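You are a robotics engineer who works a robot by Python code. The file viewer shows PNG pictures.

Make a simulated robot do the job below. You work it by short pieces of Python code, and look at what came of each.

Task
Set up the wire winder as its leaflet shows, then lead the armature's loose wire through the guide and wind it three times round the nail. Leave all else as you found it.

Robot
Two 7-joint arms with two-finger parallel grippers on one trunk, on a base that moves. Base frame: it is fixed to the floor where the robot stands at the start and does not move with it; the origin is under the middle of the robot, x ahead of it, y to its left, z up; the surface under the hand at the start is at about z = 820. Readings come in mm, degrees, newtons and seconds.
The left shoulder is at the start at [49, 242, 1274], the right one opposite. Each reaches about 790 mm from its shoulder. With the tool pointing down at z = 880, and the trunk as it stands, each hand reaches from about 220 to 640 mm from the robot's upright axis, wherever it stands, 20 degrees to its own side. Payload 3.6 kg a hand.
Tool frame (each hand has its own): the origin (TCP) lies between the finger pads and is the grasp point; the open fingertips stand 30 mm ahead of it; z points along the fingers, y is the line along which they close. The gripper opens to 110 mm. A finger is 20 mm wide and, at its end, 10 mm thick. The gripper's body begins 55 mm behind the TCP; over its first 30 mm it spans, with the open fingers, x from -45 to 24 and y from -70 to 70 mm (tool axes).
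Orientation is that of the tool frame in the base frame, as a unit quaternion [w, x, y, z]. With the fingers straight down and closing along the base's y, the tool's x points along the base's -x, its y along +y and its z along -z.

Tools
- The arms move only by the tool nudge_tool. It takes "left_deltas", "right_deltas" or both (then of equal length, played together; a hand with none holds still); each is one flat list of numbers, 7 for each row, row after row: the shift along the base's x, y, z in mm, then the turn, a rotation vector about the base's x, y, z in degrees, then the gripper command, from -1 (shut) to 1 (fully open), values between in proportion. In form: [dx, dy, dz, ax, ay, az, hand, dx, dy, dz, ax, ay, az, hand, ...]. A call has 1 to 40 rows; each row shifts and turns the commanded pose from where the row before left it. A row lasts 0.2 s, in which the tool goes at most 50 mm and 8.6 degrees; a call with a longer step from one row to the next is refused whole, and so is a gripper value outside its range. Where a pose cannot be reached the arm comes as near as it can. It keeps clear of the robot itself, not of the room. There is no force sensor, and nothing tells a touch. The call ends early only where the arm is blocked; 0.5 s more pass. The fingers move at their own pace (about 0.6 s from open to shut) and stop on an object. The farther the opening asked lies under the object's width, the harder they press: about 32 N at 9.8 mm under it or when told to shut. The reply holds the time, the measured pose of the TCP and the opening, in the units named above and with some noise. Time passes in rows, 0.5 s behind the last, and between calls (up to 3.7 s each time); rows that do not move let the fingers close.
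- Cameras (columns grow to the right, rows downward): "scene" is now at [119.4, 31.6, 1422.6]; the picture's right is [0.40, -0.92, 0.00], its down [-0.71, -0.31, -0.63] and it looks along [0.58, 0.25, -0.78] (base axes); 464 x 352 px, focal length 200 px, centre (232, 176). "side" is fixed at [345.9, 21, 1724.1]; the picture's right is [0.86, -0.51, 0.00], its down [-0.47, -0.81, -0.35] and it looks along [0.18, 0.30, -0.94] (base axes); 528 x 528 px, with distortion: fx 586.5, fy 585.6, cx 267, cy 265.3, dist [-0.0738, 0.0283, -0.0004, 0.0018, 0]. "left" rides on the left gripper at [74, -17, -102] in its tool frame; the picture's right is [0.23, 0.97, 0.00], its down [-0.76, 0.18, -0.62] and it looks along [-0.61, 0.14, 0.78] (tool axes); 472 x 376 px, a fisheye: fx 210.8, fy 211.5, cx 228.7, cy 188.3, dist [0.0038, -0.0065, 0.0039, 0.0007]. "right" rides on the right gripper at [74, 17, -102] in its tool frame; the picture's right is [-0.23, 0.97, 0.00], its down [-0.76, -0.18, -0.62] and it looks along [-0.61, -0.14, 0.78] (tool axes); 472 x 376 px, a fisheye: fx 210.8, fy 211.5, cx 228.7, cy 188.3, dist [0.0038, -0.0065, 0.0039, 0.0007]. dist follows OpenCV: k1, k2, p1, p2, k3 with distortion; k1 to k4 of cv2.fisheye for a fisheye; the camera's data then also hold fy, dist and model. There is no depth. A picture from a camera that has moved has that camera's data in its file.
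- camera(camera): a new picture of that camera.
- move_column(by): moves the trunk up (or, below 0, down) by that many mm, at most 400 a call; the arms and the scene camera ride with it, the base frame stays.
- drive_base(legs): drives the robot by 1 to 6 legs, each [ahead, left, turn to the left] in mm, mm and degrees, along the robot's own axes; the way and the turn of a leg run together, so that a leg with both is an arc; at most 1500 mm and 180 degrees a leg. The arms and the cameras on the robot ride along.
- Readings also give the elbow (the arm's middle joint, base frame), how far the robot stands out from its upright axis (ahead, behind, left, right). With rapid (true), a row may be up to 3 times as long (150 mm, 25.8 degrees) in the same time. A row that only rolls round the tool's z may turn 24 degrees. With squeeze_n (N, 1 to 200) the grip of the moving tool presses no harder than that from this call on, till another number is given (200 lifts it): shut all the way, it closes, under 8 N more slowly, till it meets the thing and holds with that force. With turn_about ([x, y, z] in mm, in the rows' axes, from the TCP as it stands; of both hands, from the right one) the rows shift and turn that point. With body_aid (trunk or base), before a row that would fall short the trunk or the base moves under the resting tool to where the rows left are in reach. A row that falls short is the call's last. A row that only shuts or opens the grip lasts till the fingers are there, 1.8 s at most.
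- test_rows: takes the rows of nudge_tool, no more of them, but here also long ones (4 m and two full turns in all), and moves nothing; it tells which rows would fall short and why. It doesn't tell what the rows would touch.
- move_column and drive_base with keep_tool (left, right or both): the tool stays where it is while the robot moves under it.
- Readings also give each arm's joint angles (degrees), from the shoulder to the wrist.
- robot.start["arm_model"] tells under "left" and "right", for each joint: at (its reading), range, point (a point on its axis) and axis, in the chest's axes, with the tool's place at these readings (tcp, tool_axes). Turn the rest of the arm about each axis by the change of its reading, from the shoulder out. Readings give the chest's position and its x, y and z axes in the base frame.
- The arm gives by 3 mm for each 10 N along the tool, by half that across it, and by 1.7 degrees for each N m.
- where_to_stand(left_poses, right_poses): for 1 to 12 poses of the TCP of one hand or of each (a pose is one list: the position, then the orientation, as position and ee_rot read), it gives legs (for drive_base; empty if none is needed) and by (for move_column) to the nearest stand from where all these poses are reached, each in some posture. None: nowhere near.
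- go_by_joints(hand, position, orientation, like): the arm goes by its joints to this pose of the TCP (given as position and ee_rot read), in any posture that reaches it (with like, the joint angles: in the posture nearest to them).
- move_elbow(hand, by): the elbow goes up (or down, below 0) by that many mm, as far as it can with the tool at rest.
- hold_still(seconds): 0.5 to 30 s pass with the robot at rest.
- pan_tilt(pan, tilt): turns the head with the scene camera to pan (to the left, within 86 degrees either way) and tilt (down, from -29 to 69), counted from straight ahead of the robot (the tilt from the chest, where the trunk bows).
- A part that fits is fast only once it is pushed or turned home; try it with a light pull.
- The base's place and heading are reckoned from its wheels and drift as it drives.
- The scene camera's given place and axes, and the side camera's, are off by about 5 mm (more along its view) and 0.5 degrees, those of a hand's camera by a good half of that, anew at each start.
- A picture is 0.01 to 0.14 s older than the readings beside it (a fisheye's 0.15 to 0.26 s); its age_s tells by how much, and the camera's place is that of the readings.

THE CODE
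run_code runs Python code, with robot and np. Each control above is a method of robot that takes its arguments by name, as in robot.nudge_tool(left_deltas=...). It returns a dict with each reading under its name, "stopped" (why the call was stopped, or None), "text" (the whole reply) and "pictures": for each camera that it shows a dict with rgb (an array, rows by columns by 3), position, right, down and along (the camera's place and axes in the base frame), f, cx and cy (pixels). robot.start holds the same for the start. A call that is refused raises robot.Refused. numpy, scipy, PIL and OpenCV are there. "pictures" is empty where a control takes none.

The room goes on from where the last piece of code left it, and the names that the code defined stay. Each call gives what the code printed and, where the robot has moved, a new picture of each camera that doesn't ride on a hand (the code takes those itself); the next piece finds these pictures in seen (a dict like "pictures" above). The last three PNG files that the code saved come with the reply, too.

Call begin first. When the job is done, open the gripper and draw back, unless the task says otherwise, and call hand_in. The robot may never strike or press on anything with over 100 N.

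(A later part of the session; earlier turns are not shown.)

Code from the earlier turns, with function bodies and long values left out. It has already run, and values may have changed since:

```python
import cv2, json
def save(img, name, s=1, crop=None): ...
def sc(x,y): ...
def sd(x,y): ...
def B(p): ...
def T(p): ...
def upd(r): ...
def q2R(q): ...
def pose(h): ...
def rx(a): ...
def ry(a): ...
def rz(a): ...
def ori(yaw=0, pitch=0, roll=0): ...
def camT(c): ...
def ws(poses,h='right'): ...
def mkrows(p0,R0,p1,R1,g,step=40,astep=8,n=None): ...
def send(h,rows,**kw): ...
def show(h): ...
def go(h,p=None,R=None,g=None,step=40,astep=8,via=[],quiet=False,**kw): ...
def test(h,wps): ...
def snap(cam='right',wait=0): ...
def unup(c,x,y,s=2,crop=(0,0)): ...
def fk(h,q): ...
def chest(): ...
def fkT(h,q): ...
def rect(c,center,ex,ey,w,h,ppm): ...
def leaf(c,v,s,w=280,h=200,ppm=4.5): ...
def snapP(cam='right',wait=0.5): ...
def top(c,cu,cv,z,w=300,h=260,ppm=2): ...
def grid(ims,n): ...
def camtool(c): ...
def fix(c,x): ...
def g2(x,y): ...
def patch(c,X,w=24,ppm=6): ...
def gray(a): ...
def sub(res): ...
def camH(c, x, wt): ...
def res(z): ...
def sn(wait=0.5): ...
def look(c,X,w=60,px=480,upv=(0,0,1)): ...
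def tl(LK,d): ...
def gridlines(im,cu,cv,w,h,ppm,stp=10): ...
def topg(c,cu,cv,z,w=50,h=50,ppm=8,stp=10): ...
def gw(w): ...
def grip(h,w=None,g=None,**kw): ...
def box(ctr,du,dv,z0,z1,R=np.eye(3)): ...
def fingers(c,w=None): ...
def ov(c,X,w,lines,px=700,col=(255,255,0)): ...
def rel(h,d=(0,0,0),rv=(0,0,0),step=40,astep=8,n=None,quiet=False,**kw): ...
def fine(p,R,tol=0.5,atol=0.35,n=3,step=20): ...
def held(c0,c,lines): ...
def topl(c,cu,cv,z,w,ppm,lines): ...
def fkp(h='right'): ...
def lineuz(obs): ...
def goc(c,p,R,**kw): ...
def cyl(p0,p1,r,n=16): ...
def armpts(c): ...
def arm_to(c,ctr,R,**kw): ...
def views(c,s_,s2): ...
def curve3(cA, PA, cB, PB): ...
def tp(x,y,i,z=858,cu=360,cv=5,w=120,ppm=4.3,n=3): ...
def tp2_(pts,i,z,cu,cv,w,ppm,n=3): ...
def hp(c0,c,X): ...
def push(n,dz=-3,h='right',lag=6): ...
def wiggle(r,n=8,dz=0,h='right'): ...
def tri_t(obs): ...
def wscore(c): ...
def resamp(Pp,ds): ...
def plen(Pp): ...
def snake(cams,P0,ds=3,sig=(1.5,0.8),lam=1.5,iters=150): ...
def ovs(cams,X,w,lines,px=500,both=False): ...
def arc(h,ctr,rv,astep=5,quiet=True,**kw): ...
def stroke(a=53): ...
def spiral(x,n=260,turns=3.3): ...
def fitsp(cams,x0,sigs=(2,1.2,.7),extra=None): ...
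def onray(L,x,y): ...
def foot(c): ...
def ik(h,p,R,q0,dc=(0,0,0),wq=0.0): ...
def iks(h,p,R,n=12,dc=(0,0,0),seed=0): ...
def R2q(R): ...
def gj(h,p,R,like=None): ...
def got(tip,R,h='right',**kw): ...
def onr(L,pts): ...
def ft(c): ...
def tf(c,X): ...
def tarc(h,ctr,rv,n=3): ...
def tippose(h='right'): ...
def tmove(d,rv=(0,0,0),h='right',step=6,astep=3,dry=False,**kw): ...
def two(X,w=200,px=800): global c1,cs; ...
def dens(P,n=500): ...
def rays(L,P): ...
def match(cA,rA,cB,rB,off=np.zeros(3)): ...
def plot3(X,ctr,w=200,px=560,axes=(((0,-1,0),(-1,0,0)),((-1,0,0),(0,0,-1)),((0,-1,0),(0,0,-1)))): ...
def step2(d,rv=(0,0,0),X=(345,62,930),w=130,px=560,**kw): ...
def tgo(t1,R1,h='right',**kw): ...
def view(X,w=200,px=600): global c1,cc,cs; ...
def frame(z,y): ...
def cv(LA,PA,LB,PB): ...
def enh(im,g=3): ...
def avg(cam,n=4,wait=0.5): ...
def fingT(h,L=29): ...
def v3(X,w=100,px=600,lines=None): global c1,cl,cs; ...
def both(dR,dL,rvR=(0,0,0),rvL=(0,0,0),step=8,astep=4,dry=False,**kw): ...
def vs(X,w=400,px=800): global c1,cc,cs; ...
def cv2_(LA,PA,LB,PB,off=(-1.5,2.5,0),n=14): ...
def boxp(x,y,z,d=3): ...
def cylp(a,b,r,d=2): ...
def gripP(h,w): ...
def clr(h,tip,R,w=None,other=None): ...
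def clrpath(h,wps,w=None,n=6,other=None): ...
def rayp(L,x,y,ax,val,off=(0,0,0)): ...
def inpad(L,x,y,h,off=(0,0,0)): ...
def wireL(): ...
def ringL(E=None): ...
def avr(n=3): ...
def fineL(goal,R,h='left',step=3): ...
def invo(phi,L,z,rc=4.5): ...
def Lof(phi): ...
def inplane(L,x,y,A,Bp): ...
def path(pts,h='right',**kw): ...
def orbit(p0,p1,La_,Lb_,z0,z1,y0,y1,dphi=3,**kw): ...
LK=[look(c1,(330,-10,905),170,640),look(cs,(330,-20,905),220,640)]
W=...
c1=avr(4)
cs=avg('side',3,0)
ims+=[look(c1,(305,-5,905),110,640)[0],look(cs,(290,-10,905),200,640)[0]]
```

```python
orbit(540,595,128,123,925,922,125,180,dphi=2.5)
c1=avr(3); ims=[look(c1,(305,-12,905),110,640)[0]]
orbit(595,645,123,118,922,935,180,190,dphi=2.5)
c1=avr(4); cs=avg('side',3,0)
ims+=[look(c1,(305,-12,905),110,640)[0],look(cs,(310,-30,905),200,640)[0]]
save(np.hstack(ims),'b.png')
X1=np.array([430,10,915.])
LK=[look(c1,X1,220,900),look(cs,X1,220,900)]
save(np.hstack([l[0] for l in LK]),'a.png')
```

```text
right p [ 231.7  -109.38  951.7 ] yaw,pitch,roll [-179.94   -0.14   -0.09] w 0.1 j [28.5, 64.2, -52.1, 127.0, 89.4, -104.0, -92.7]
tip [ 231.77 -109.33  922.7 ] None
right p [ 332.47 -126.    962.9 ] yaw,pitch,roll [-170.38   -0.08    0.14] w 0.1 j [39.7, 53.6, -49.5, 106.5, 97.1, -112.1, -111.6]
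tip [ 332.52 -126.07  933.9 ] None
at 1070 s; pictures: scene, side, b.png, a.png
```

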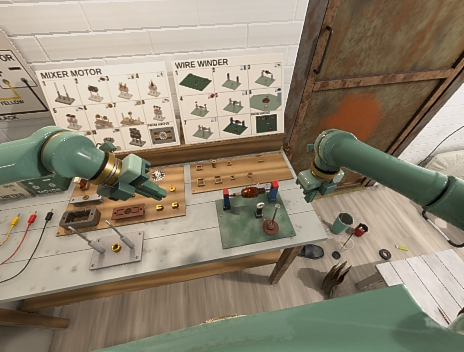

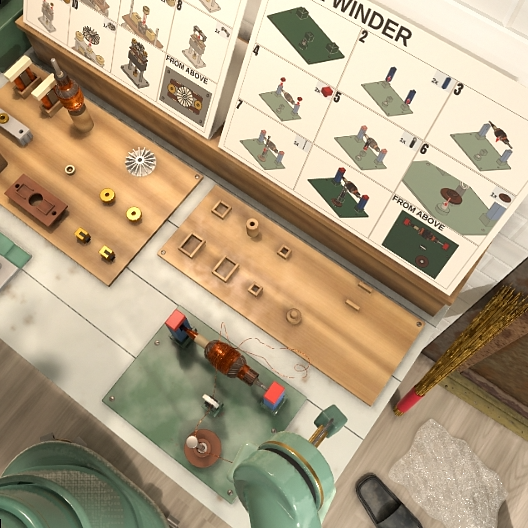

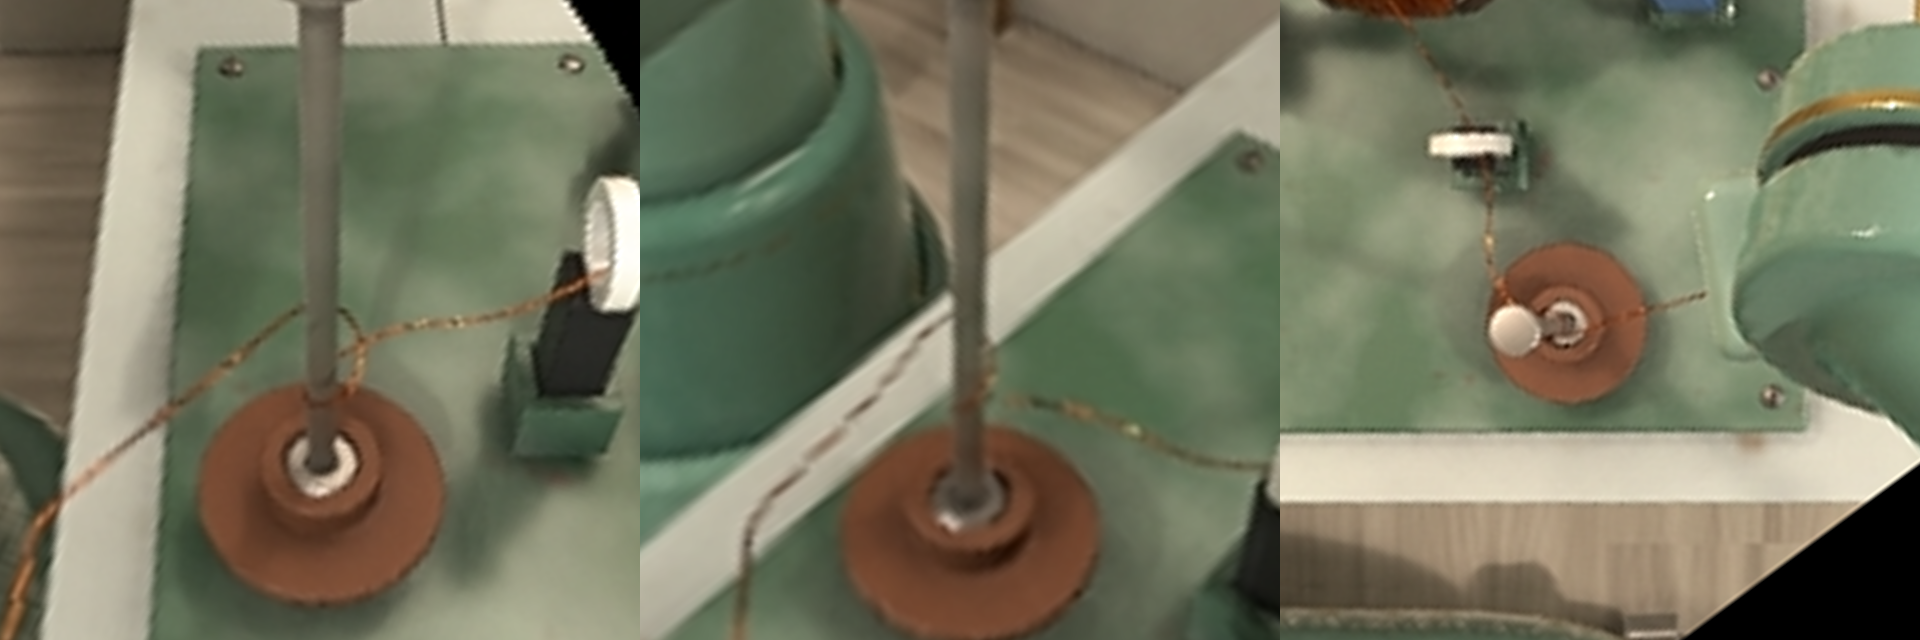

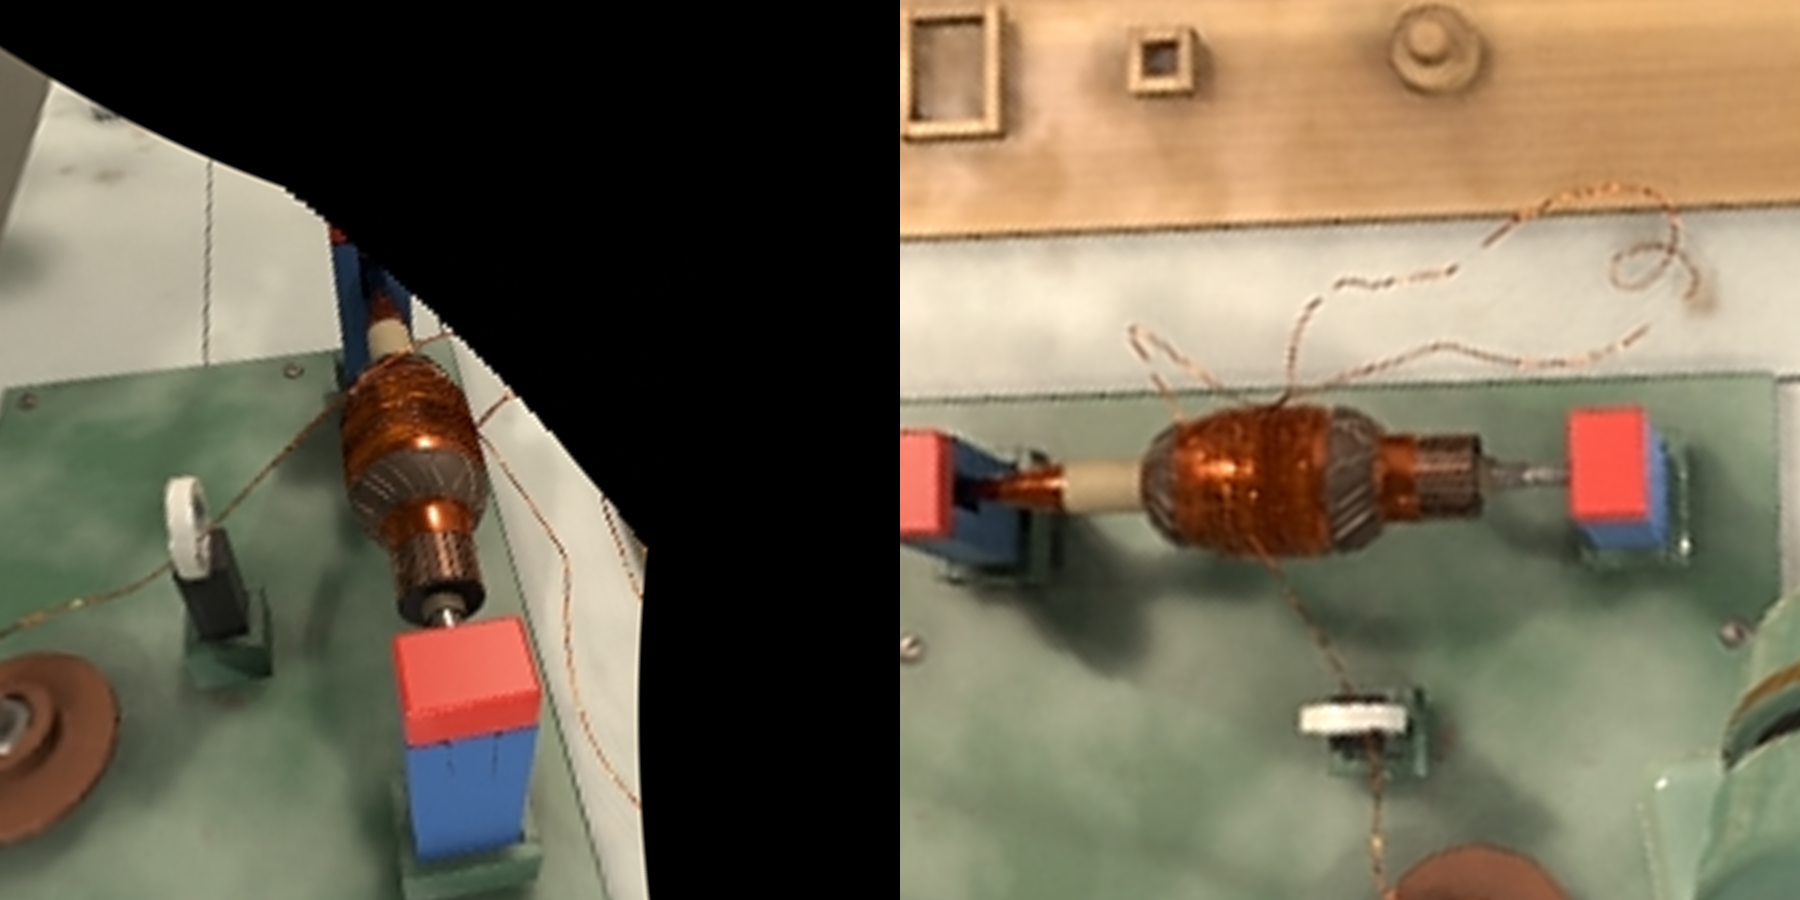

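```python
orbit(645,680,118,111,935,955,190,140,dphi=2.5)
orbit(680,720,111,108,955,956,140,100,dphi=2.5)
c1=avr(3); ims=[look(c1,(312,-8,908),120,640)[0]]
orbit(720,790,108,104,956,950,100,165,dphi=2.8)
c1=avr(4); cs=avg('side',3,0)
ims+=[look(c1,(310,-5,908),120,640)[0],look(cs,(380,0,905),260,640)[0]]
save(np.hstack(ims),'b.png')
```

```text
right p [389.15 -84.6  984.  ] yaw,pitch,roll [140.19   0.34   0.05] w 0.1 j [52.1, 43.6, -56.1, 95.1, 101.1, -116.6, -59.7]
tip [389.   -84.51 955.  ] None
right p [414.78 -15.2  984.7 ] yaw,pitch,roll [99.87 -0.2  -0.11] w 0.1 j [57.7, 32.5, -61.4, 87.8, 99.4, -117.4, -14.3]
tip [414.85 -15.29 955.7 ] None
right p [347.74  86.18 981.3 ] yaw,pitch,roll [164.78  -0.13  -0.22] w 0.1 j [54.8, 24.4, -66.1, 99.9, 99.8, -124.4, -56.4]
tip [347.83  86.27 952.3 ] None
at 1083 s; pictures: scene, side, b.png
```

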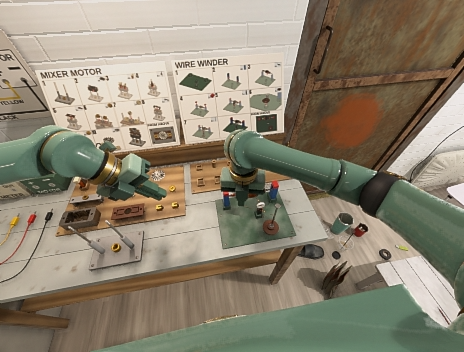

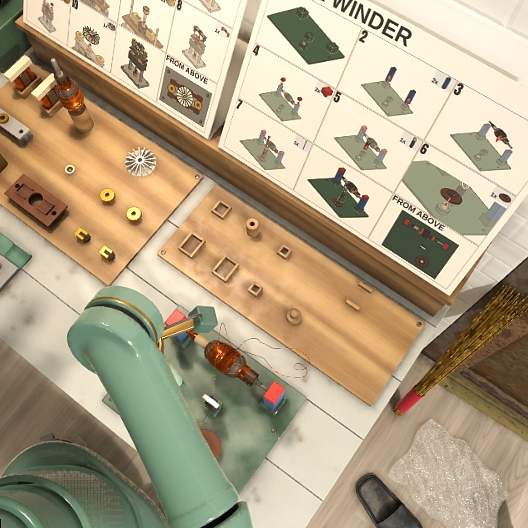

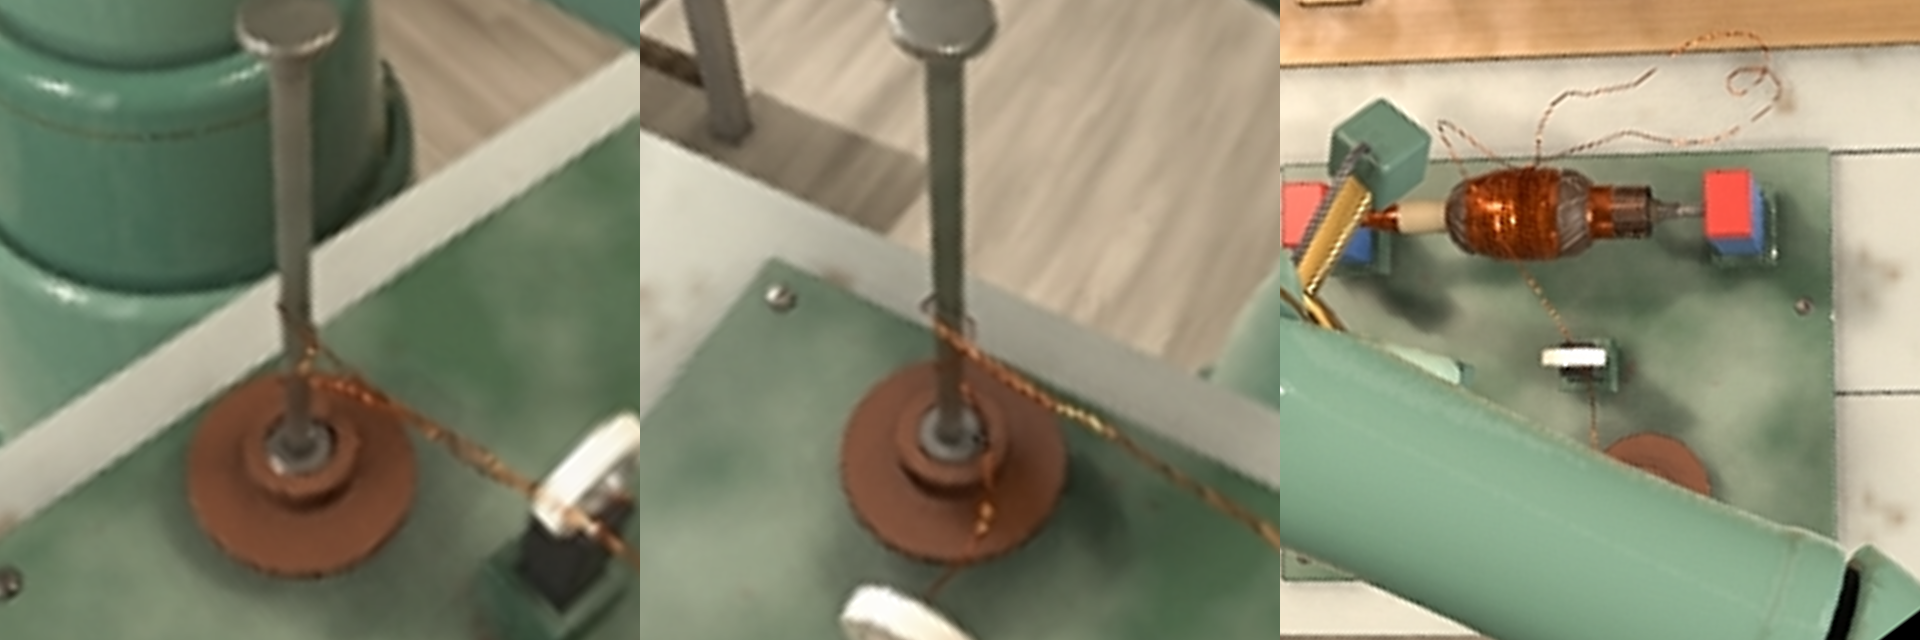

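```python
orbit(790,845,104,100,950,935,165,205,dphi=3)
c1=avr(3); ims=[look(c1,(305,-8,905),90,640)[0]]
orbit(845,905,100,95,935,930,205,140,dphi=3)
c1=avr(4); cs=avg('side',3,0)
ims+=[look(c1,(305,-8,905),90,640)[0],look(cs,(300,-10,905),180,640)[0]]
save(np.hstack(ims),'b.png')
```

```text
right p [251.31  74.8  962.9 ] yaw,pitch,roll [-154.85   -0.1     0.05] w 0.1 j [46.3, 31.6, -69.7, 119.5, 96.9, -126.7, -83.7]
tip [251.37  74.8  933.9 ] None
right p [209.79 -15.02 960.1 ] yaw,pitch,roll [140.3    0.23   0.03] w 0.1 j [39.1, 50.6, -65.8, 132.0, 92.1, -117.3, -28.9]
tip [209.69 -14.96 931.1 ] None
at 1092 s; pictures: scene, side, b.png
```

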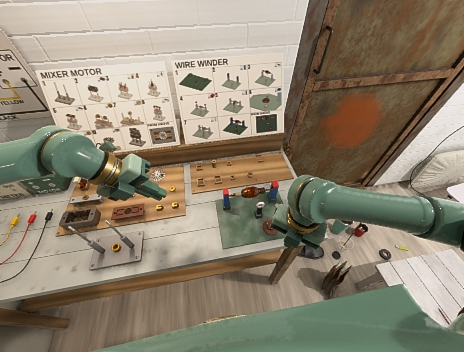

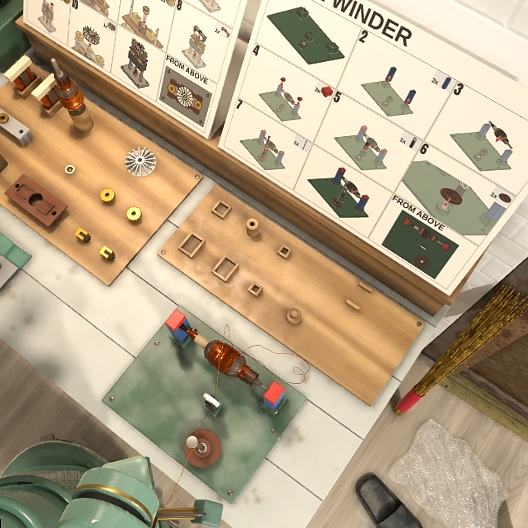

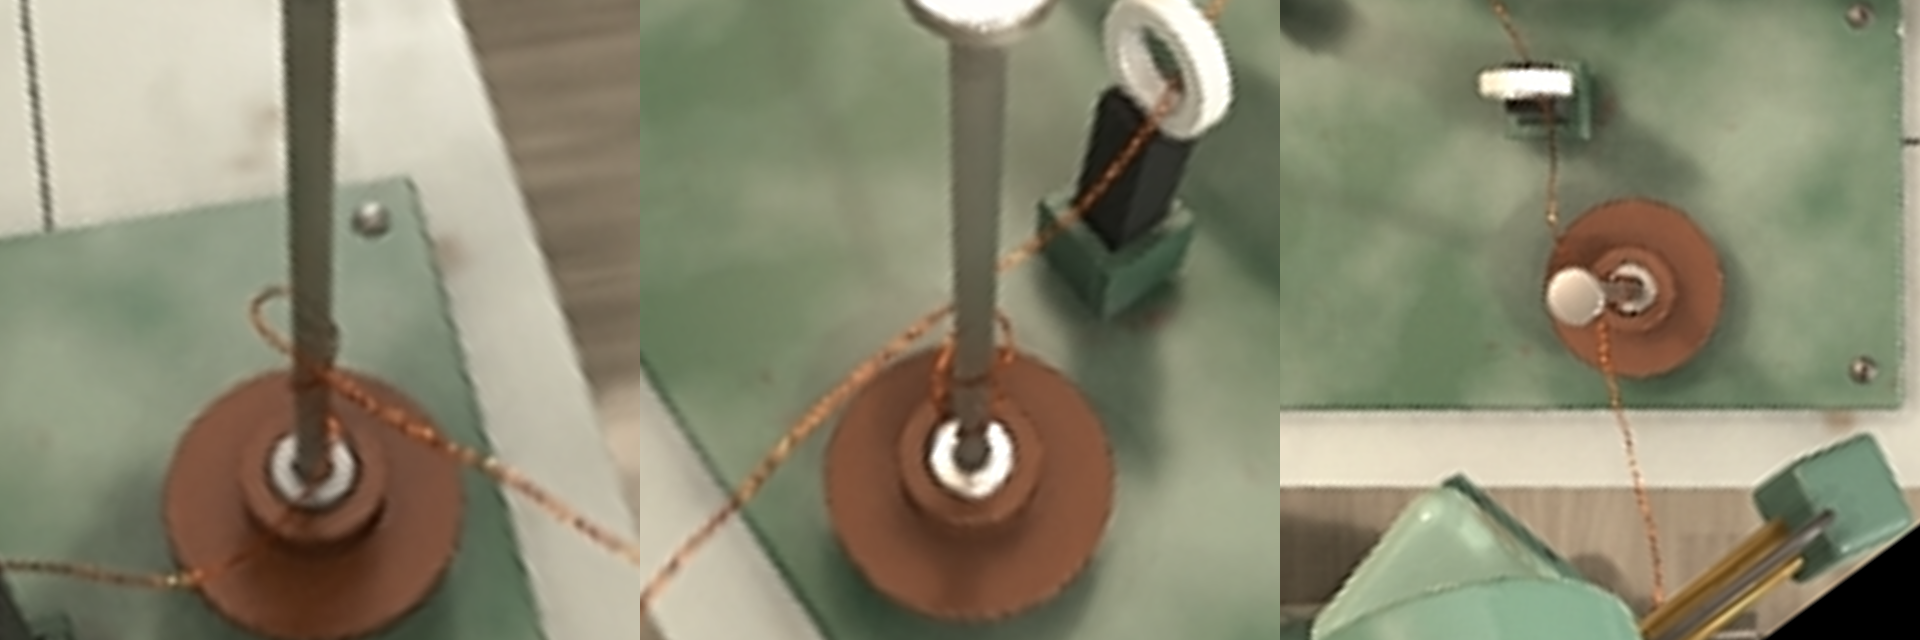

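```python
orbit(905,965,95,89,930,928,140,180,dphi=3)
c1=avr(3); ims=[look(c1,(305,-10,900),80,640)[0]]
orbit(965,1025,89,82,928,940,180,225,dphi=3)
c1=avr(4); cs=avg('side',3,0)
ims+=[look(c1,(305,-10,900),80,640)[0],look(cs,(360,0,905),240,640)[0]]
save(np.hstack(ims),'b.png')
```

```text
right p [264.46 -89.89 958.  ] yaw,pitch,roll [179.7    0.36   0.04] w 0.1 j [38.6, 58.9, -58.2, 121.8, 93.9, -107.8, -89.7]
tip [264.28 -89.92 929.  ] None
right p [350.27 -80.01 969.2 ] yaw,pitch,roll [-134.76   -0.57   -0.03] w 0.1 j [47.0, 48.1, -56.5, 104.7, 98.1, -113.1, -141.4]
tip [350.47 -79.79 940.2 ] None
at 1102 s; pictures: scene, side, b.png
```

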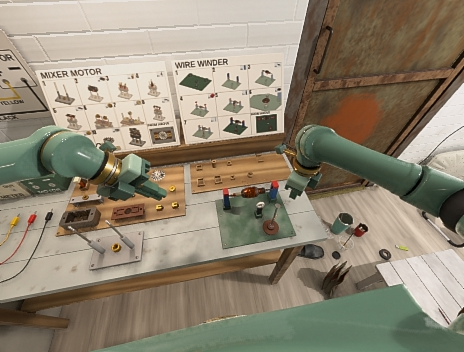

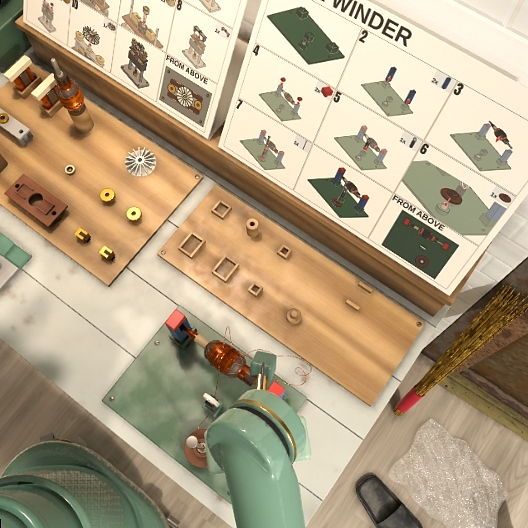

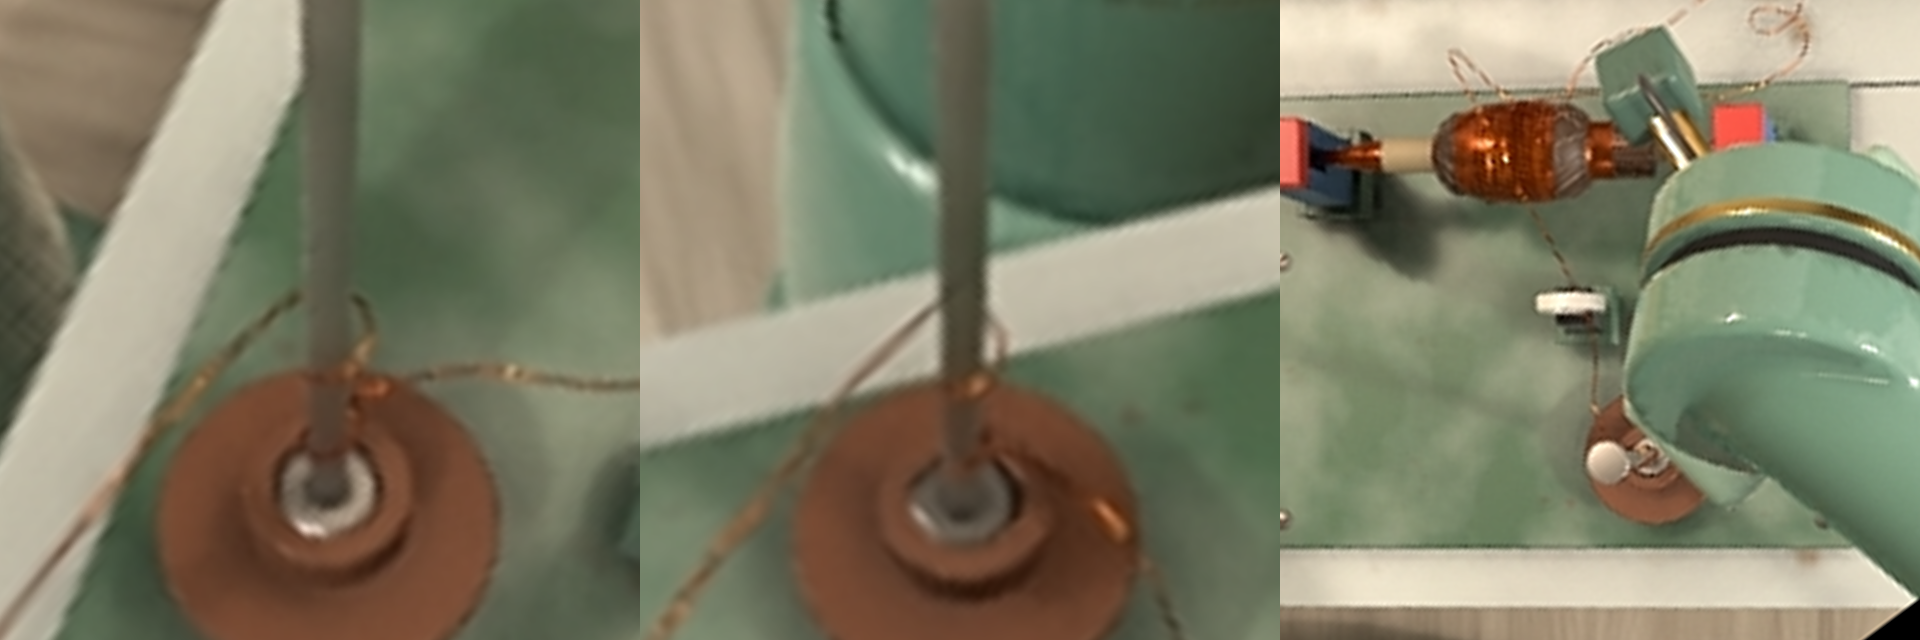

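```python
orbit(1025,1085,82,76,940,944,225,150,dphi=3)
c1=avr(3); ims=[look(c1,(315,-5,900),100,640)[0]]
orbit(1085,1165,76,70,944,942,150,175,dphi=3)
c1=avr(4); cs=avg('side',3,0)
ims+=[look(c1,(310,-5,900),100,640)[0],look(cs,(360,0,905),240,640)[0]]
save(np.hstack(ims),'b.png')
```

```text
right p [382.02  -8.96 972.8 ] yaw,pitch,roll [150.45   0.22   0.13] w 0.1 j [56.1, 35.9, -64.9, 95.5, 99.1, -115.1, -60.2]
tip [381.89  -8.96 943.8 ] None
right p [316.25  59.42 969.7 ] yaw,pitch,roll [175.4    0.09  -0.13] w 0.1 j [54.2, 31.6, -70.0, 107.9, 98.7, -119.6, -66.4]
tip [316.21  59.49 940.7 ] None
at 1113 s; pictures: scene, side, b.png
```

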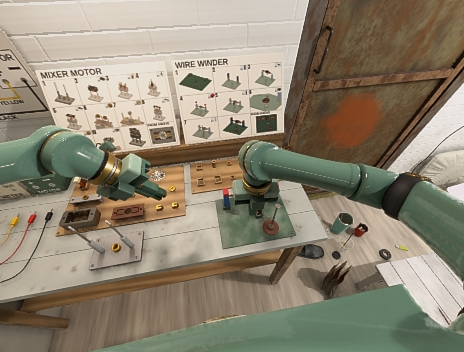

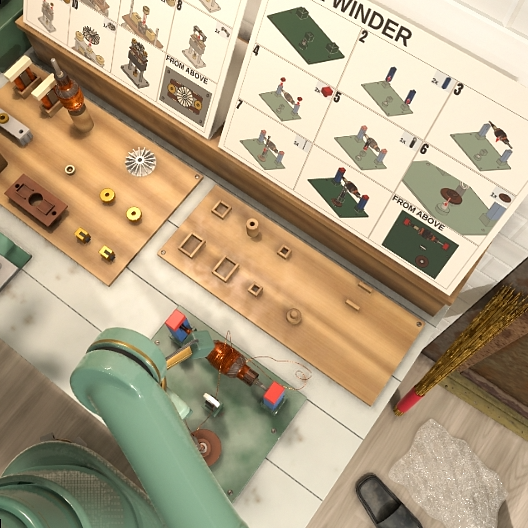

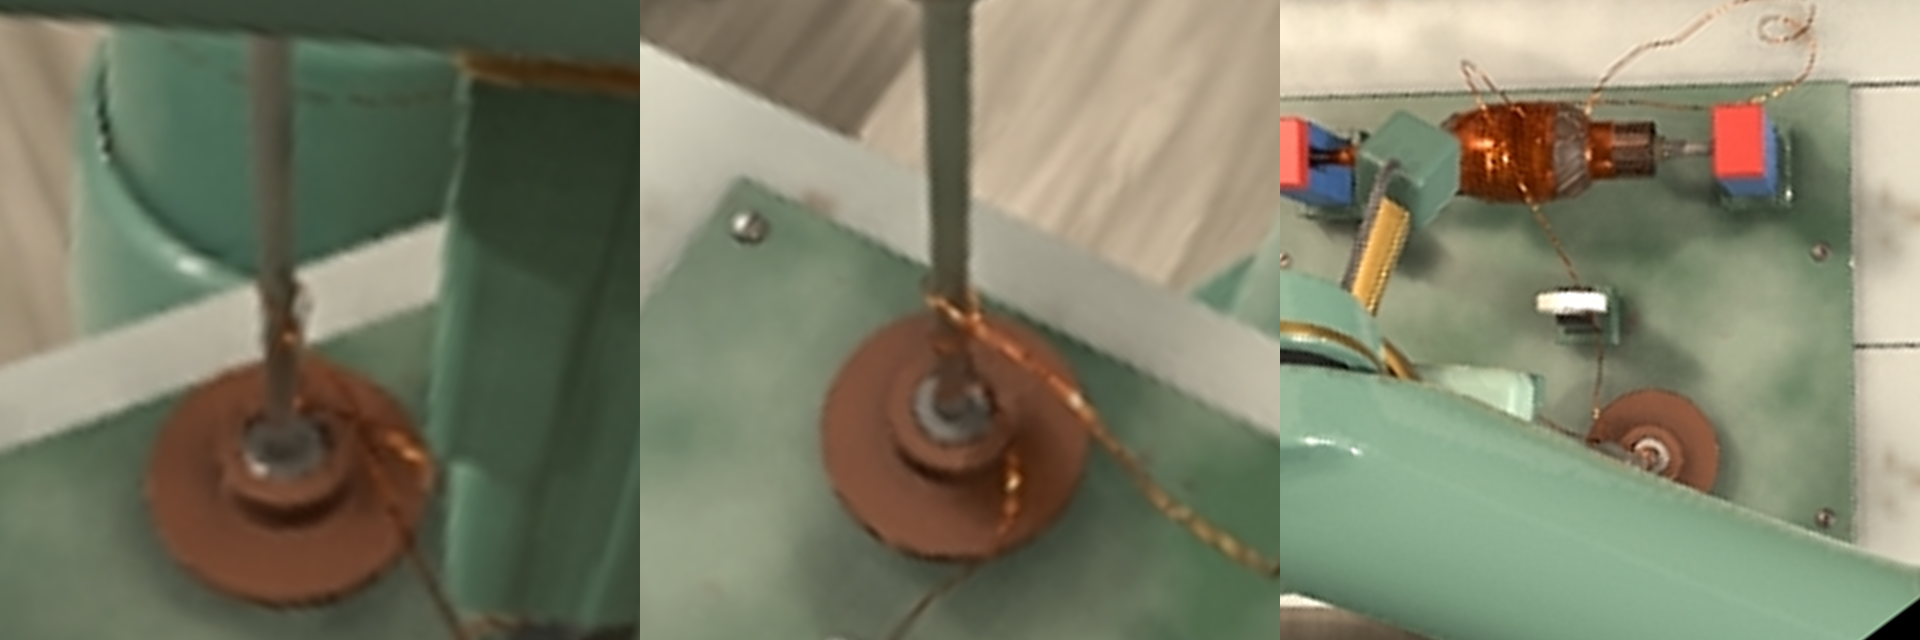

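```python
print({k:round(v) for k,v in clr('right',invo(1270,61,932),ori(180)).items()})
orbit(1165,1215,70,66,942,934,175,190,dphi=3)
c1=avr(3); ims=[look(c1,(306,-10,895),80,640)[0]]
orbit(1215,1268,66,61,934,932,190,140,dphi=3)
c1=avr(4); cs=avg('side',3,0)
ims+=[look(c1,(306,-10,895),80,640)[0],look(cs,(310,-5,905),160,640)[0]]
save(np.hstack(ims),'b.png')
```

```text
{'nail': 41, 'disc': 84, 'guide': 108, 'arm': 152, 'posts': 141, 'table': 104, 'hand': 236}
right p [263.55  40.54 963.  ] yaw,pitch,roll [-169.91    0.19   -0.17] w 0.1 j [49.7, 38.3, -71.6, 119.8, 96.5, -119.0, -76.0]
tip [263.44  40.61 934.  ] None
right p [244.38 -14.86 961.2 ] yaw,pitch,roll [139.85  -0.11  -0.02] w 0.1 j [46.9, 49.5, -70.4, 125.9, 93.7, -113.3, -32.3]
tip [244.43 -14.89 932.2 ] None
at 1122 s; pictures: scene, side, b.png
```

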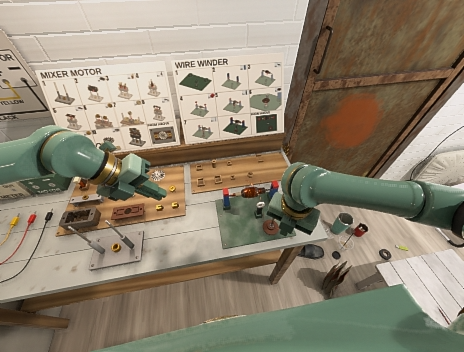

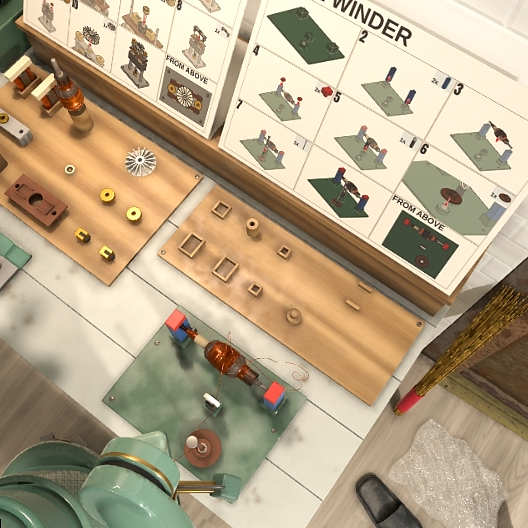

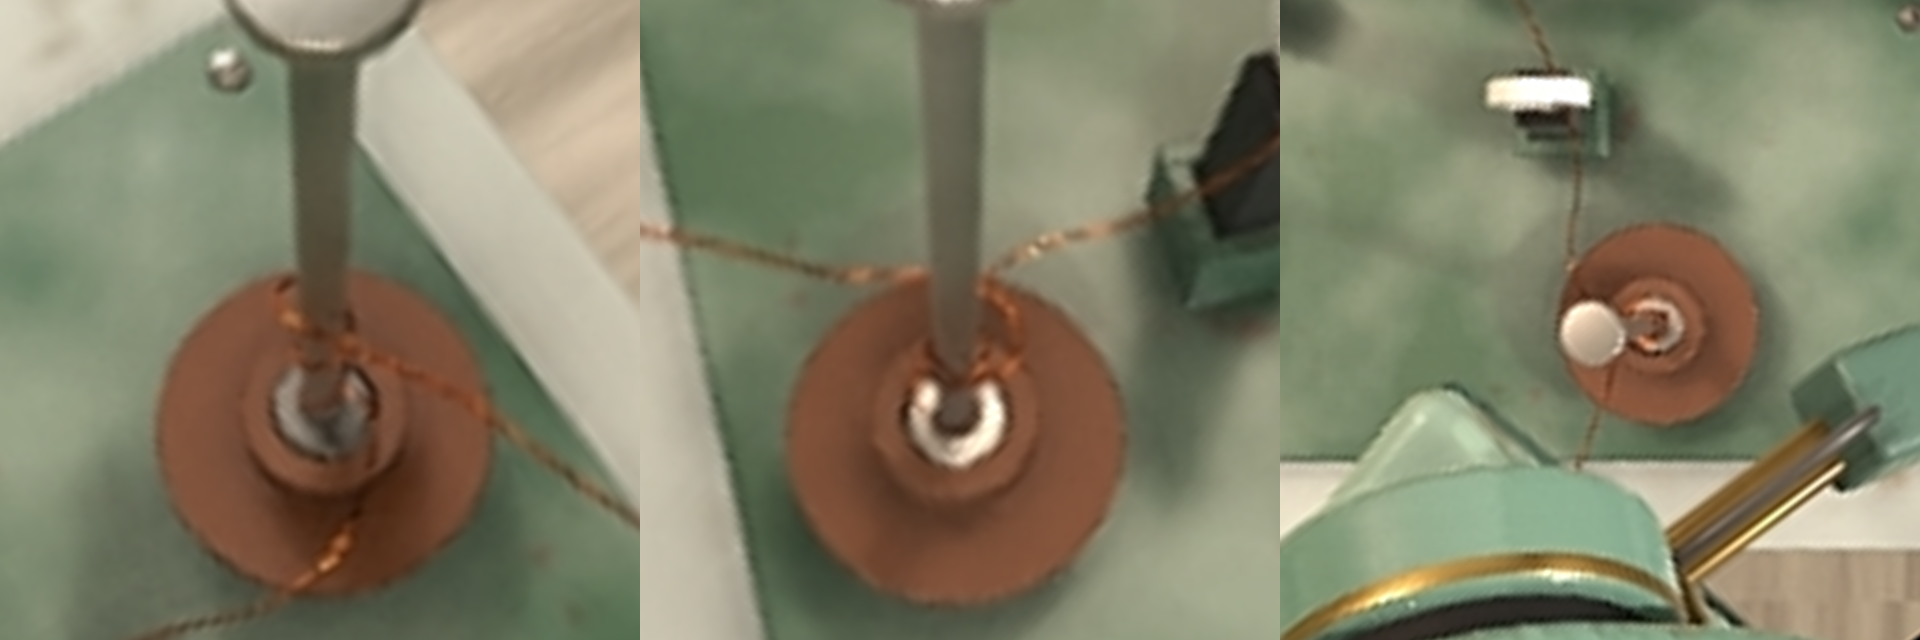

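```python
orbit(1268,1303,61,58,932,931,140,150,dphi=3)
ims=[look(avr(3),(290,-15,905),130,640)[0]]
orbit(1303,1280,58,58,931,931,150,140,dphi=3)
ims.append(look(avr(3),(290,-15,905),130,640)[0])
grip('right',8)
c1=avr(3); ims.append(look(c1,(280,-15,910),130,640)[0])
save(np.hstack(ims),'b.png')
save(look(c1,tippose()[0],70,700)[0],'a.png')
```

```text
right p [261.38 -46.58 960.8 ] yaw,pitch,roll [149.76  -0.01   0.11] w 0.1 j [44.6, 53.3, -65.8, 122.9, 93.8, -110.3, -50.9]
tip [261.35 -46.63 931.8 ] None
right p [250.39 -26.85 958.1 ] yaw,pitch,roll [140.3   -0.03   0.23] w 0.1 j [45.3, 50.8, -68.2, 124.7, 93.4, -112.2, -36.2]
tip [250.33 -26.95 929.1 ] None
width 7.6
at 1130 s; pictures: scene, side, b.png, a.png
```

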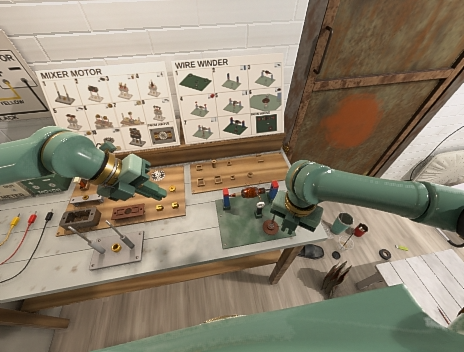

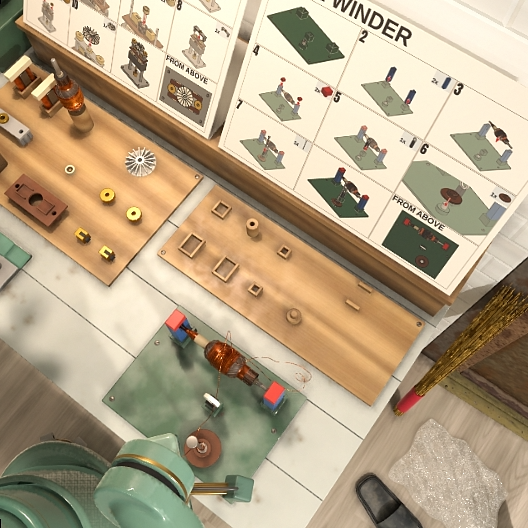

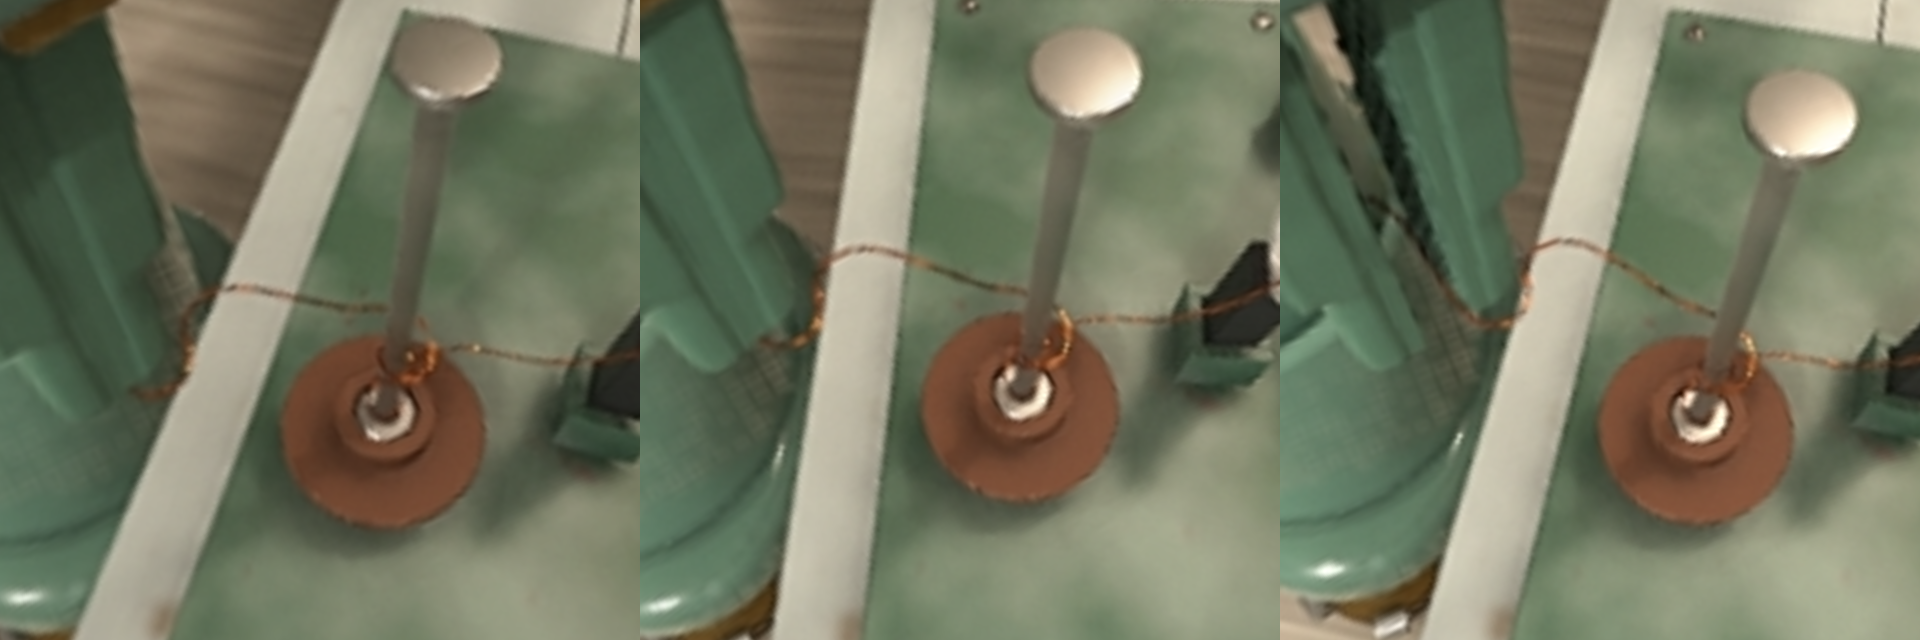

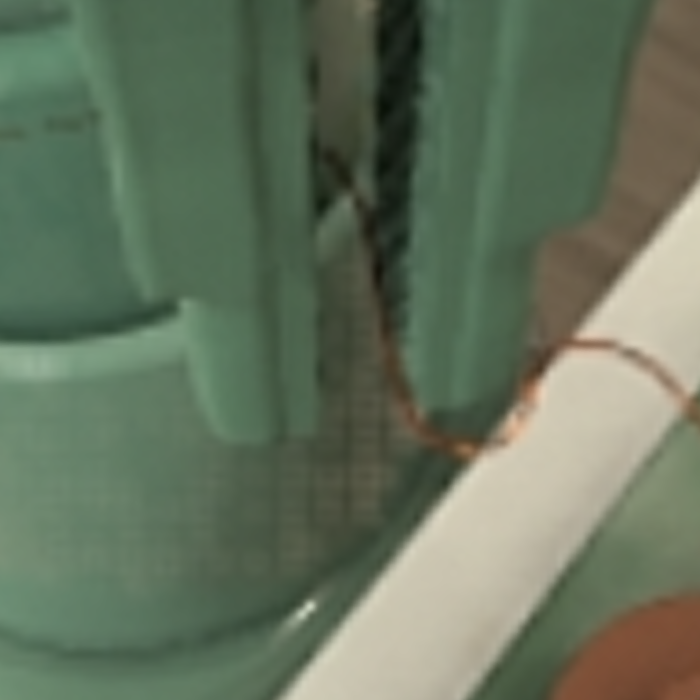

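```python
print({k:round(v) for k,v in clr('right',tippose()[0],tippose()[1],w=22).items()})
grip('right',22)
ims=[look(avr(2),(275,-15,910),130,640)[0]]
tmove((0,0,18),step=3); ims.append(look(avr(2),(275,-15,910),130,640)[0])
tmove((0,0,22),step=4); ims.append(look(avr(2),(275,-15,910),130,640)[0])
save(np.hstack(ims),'b.png')
```

```text
{'nail': 22, 'disc': 76, 'guide': 95, 'arm': 137, 'posts': 136, 'table': 100, 'hand': 244}
width 22.1
right p [250.89 -24.89 977.2 ] yaw,pitch,roll [140.3    0.08   0.24] w 22.1 j [48.0, 51.4, -68.4, 126.6, 97.3, -114.5, -33.6]
tip [250.78 -24.96 948.2 ]
right p [249.64 -26.31 998.8 ] yaw,pitch,roll [140.3    0.08   0.24] w 22.1 j [51.5, 52.3, -68.5, 128.9, 102.1, -116.8, -30.7]
tip [249.53 -26.38 969.8 ]
at 1135 s; pictures: scene, side, b.png
```

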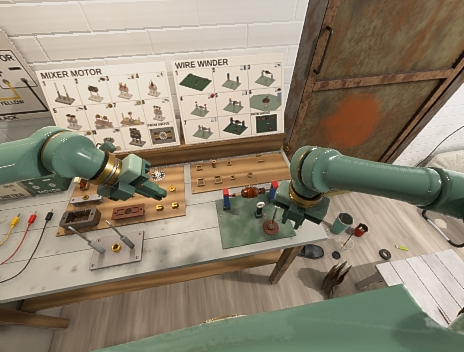

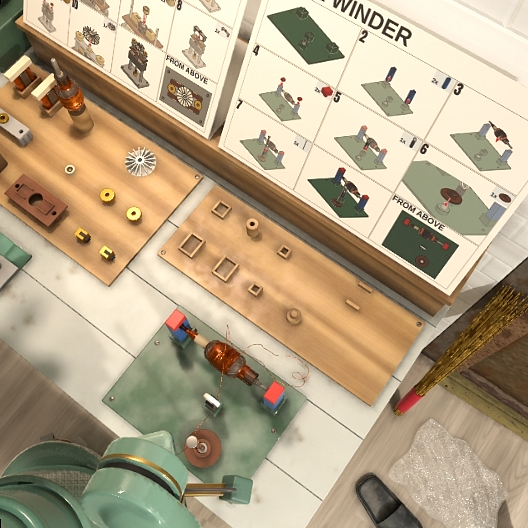

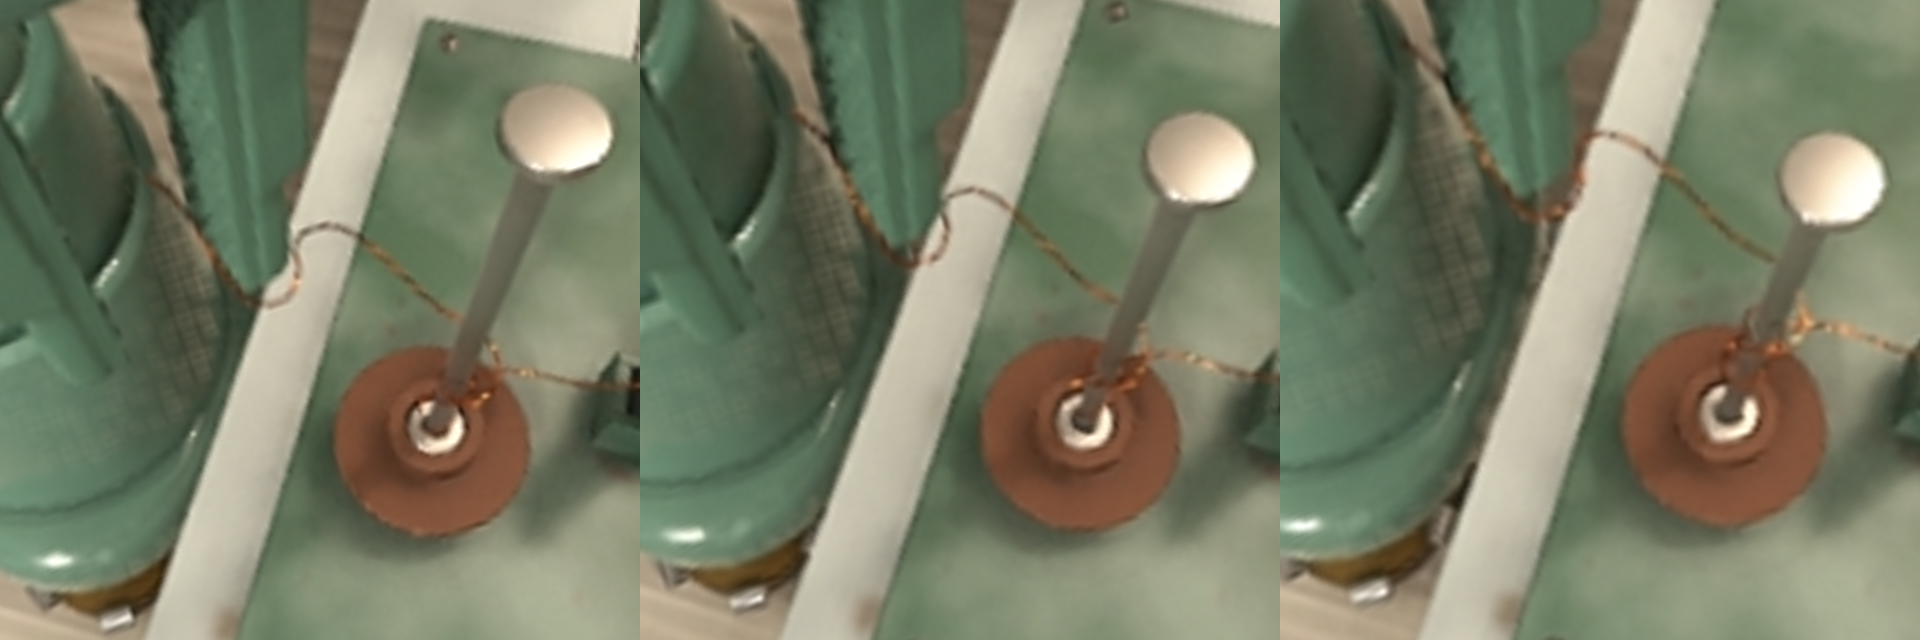

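```python
tmove((0,0,-38),step=4)
ims=[look(avr(2),(275,-5,910),130,640)[0]]
orbit(1280,1258,58,58,932,932,140,125,dphi=2.5); ims.append(look(avr(2),(275,-5,910),130,640)[0])
orbit(1258,1243,58,58,932,932,125,110,dphi=2.5); ims.append(look(avr(2),(275,-5,910),130,640)[0])
save(np.hstack(ims),'b.png')
```

```text
right p [250.2  -26.77 961.6 ] yaw,pitch,roll [140.3    0.08   0.24] w 22.1 j [46.1, 51.0, -68.8, 124.8, 93.8, -112.1, -36.1]
tip [250.09 -26.84 932.6 ]
right p [248.64  -4.51 959.8 ] yaw,pitch,roll [124.83  -0.08  -0.14] w 22.1 j [47.4, 47.4, -71.0, 124.8, 93.3, -113.6, -16.1]
tip [248.72  -4.5  930.8 ] None
right p [252.14  11.49 960.8 ] yaw,pitch,roll [110.07   0.05  -0.11] w 22.1 j [48.7, 44.3, -71.7, 123.7, 94.8, -115.8, 1.2]
tip [252.19  11.53 931.8 ] None
at 1142 s; pictures: scene, side, b.png
```

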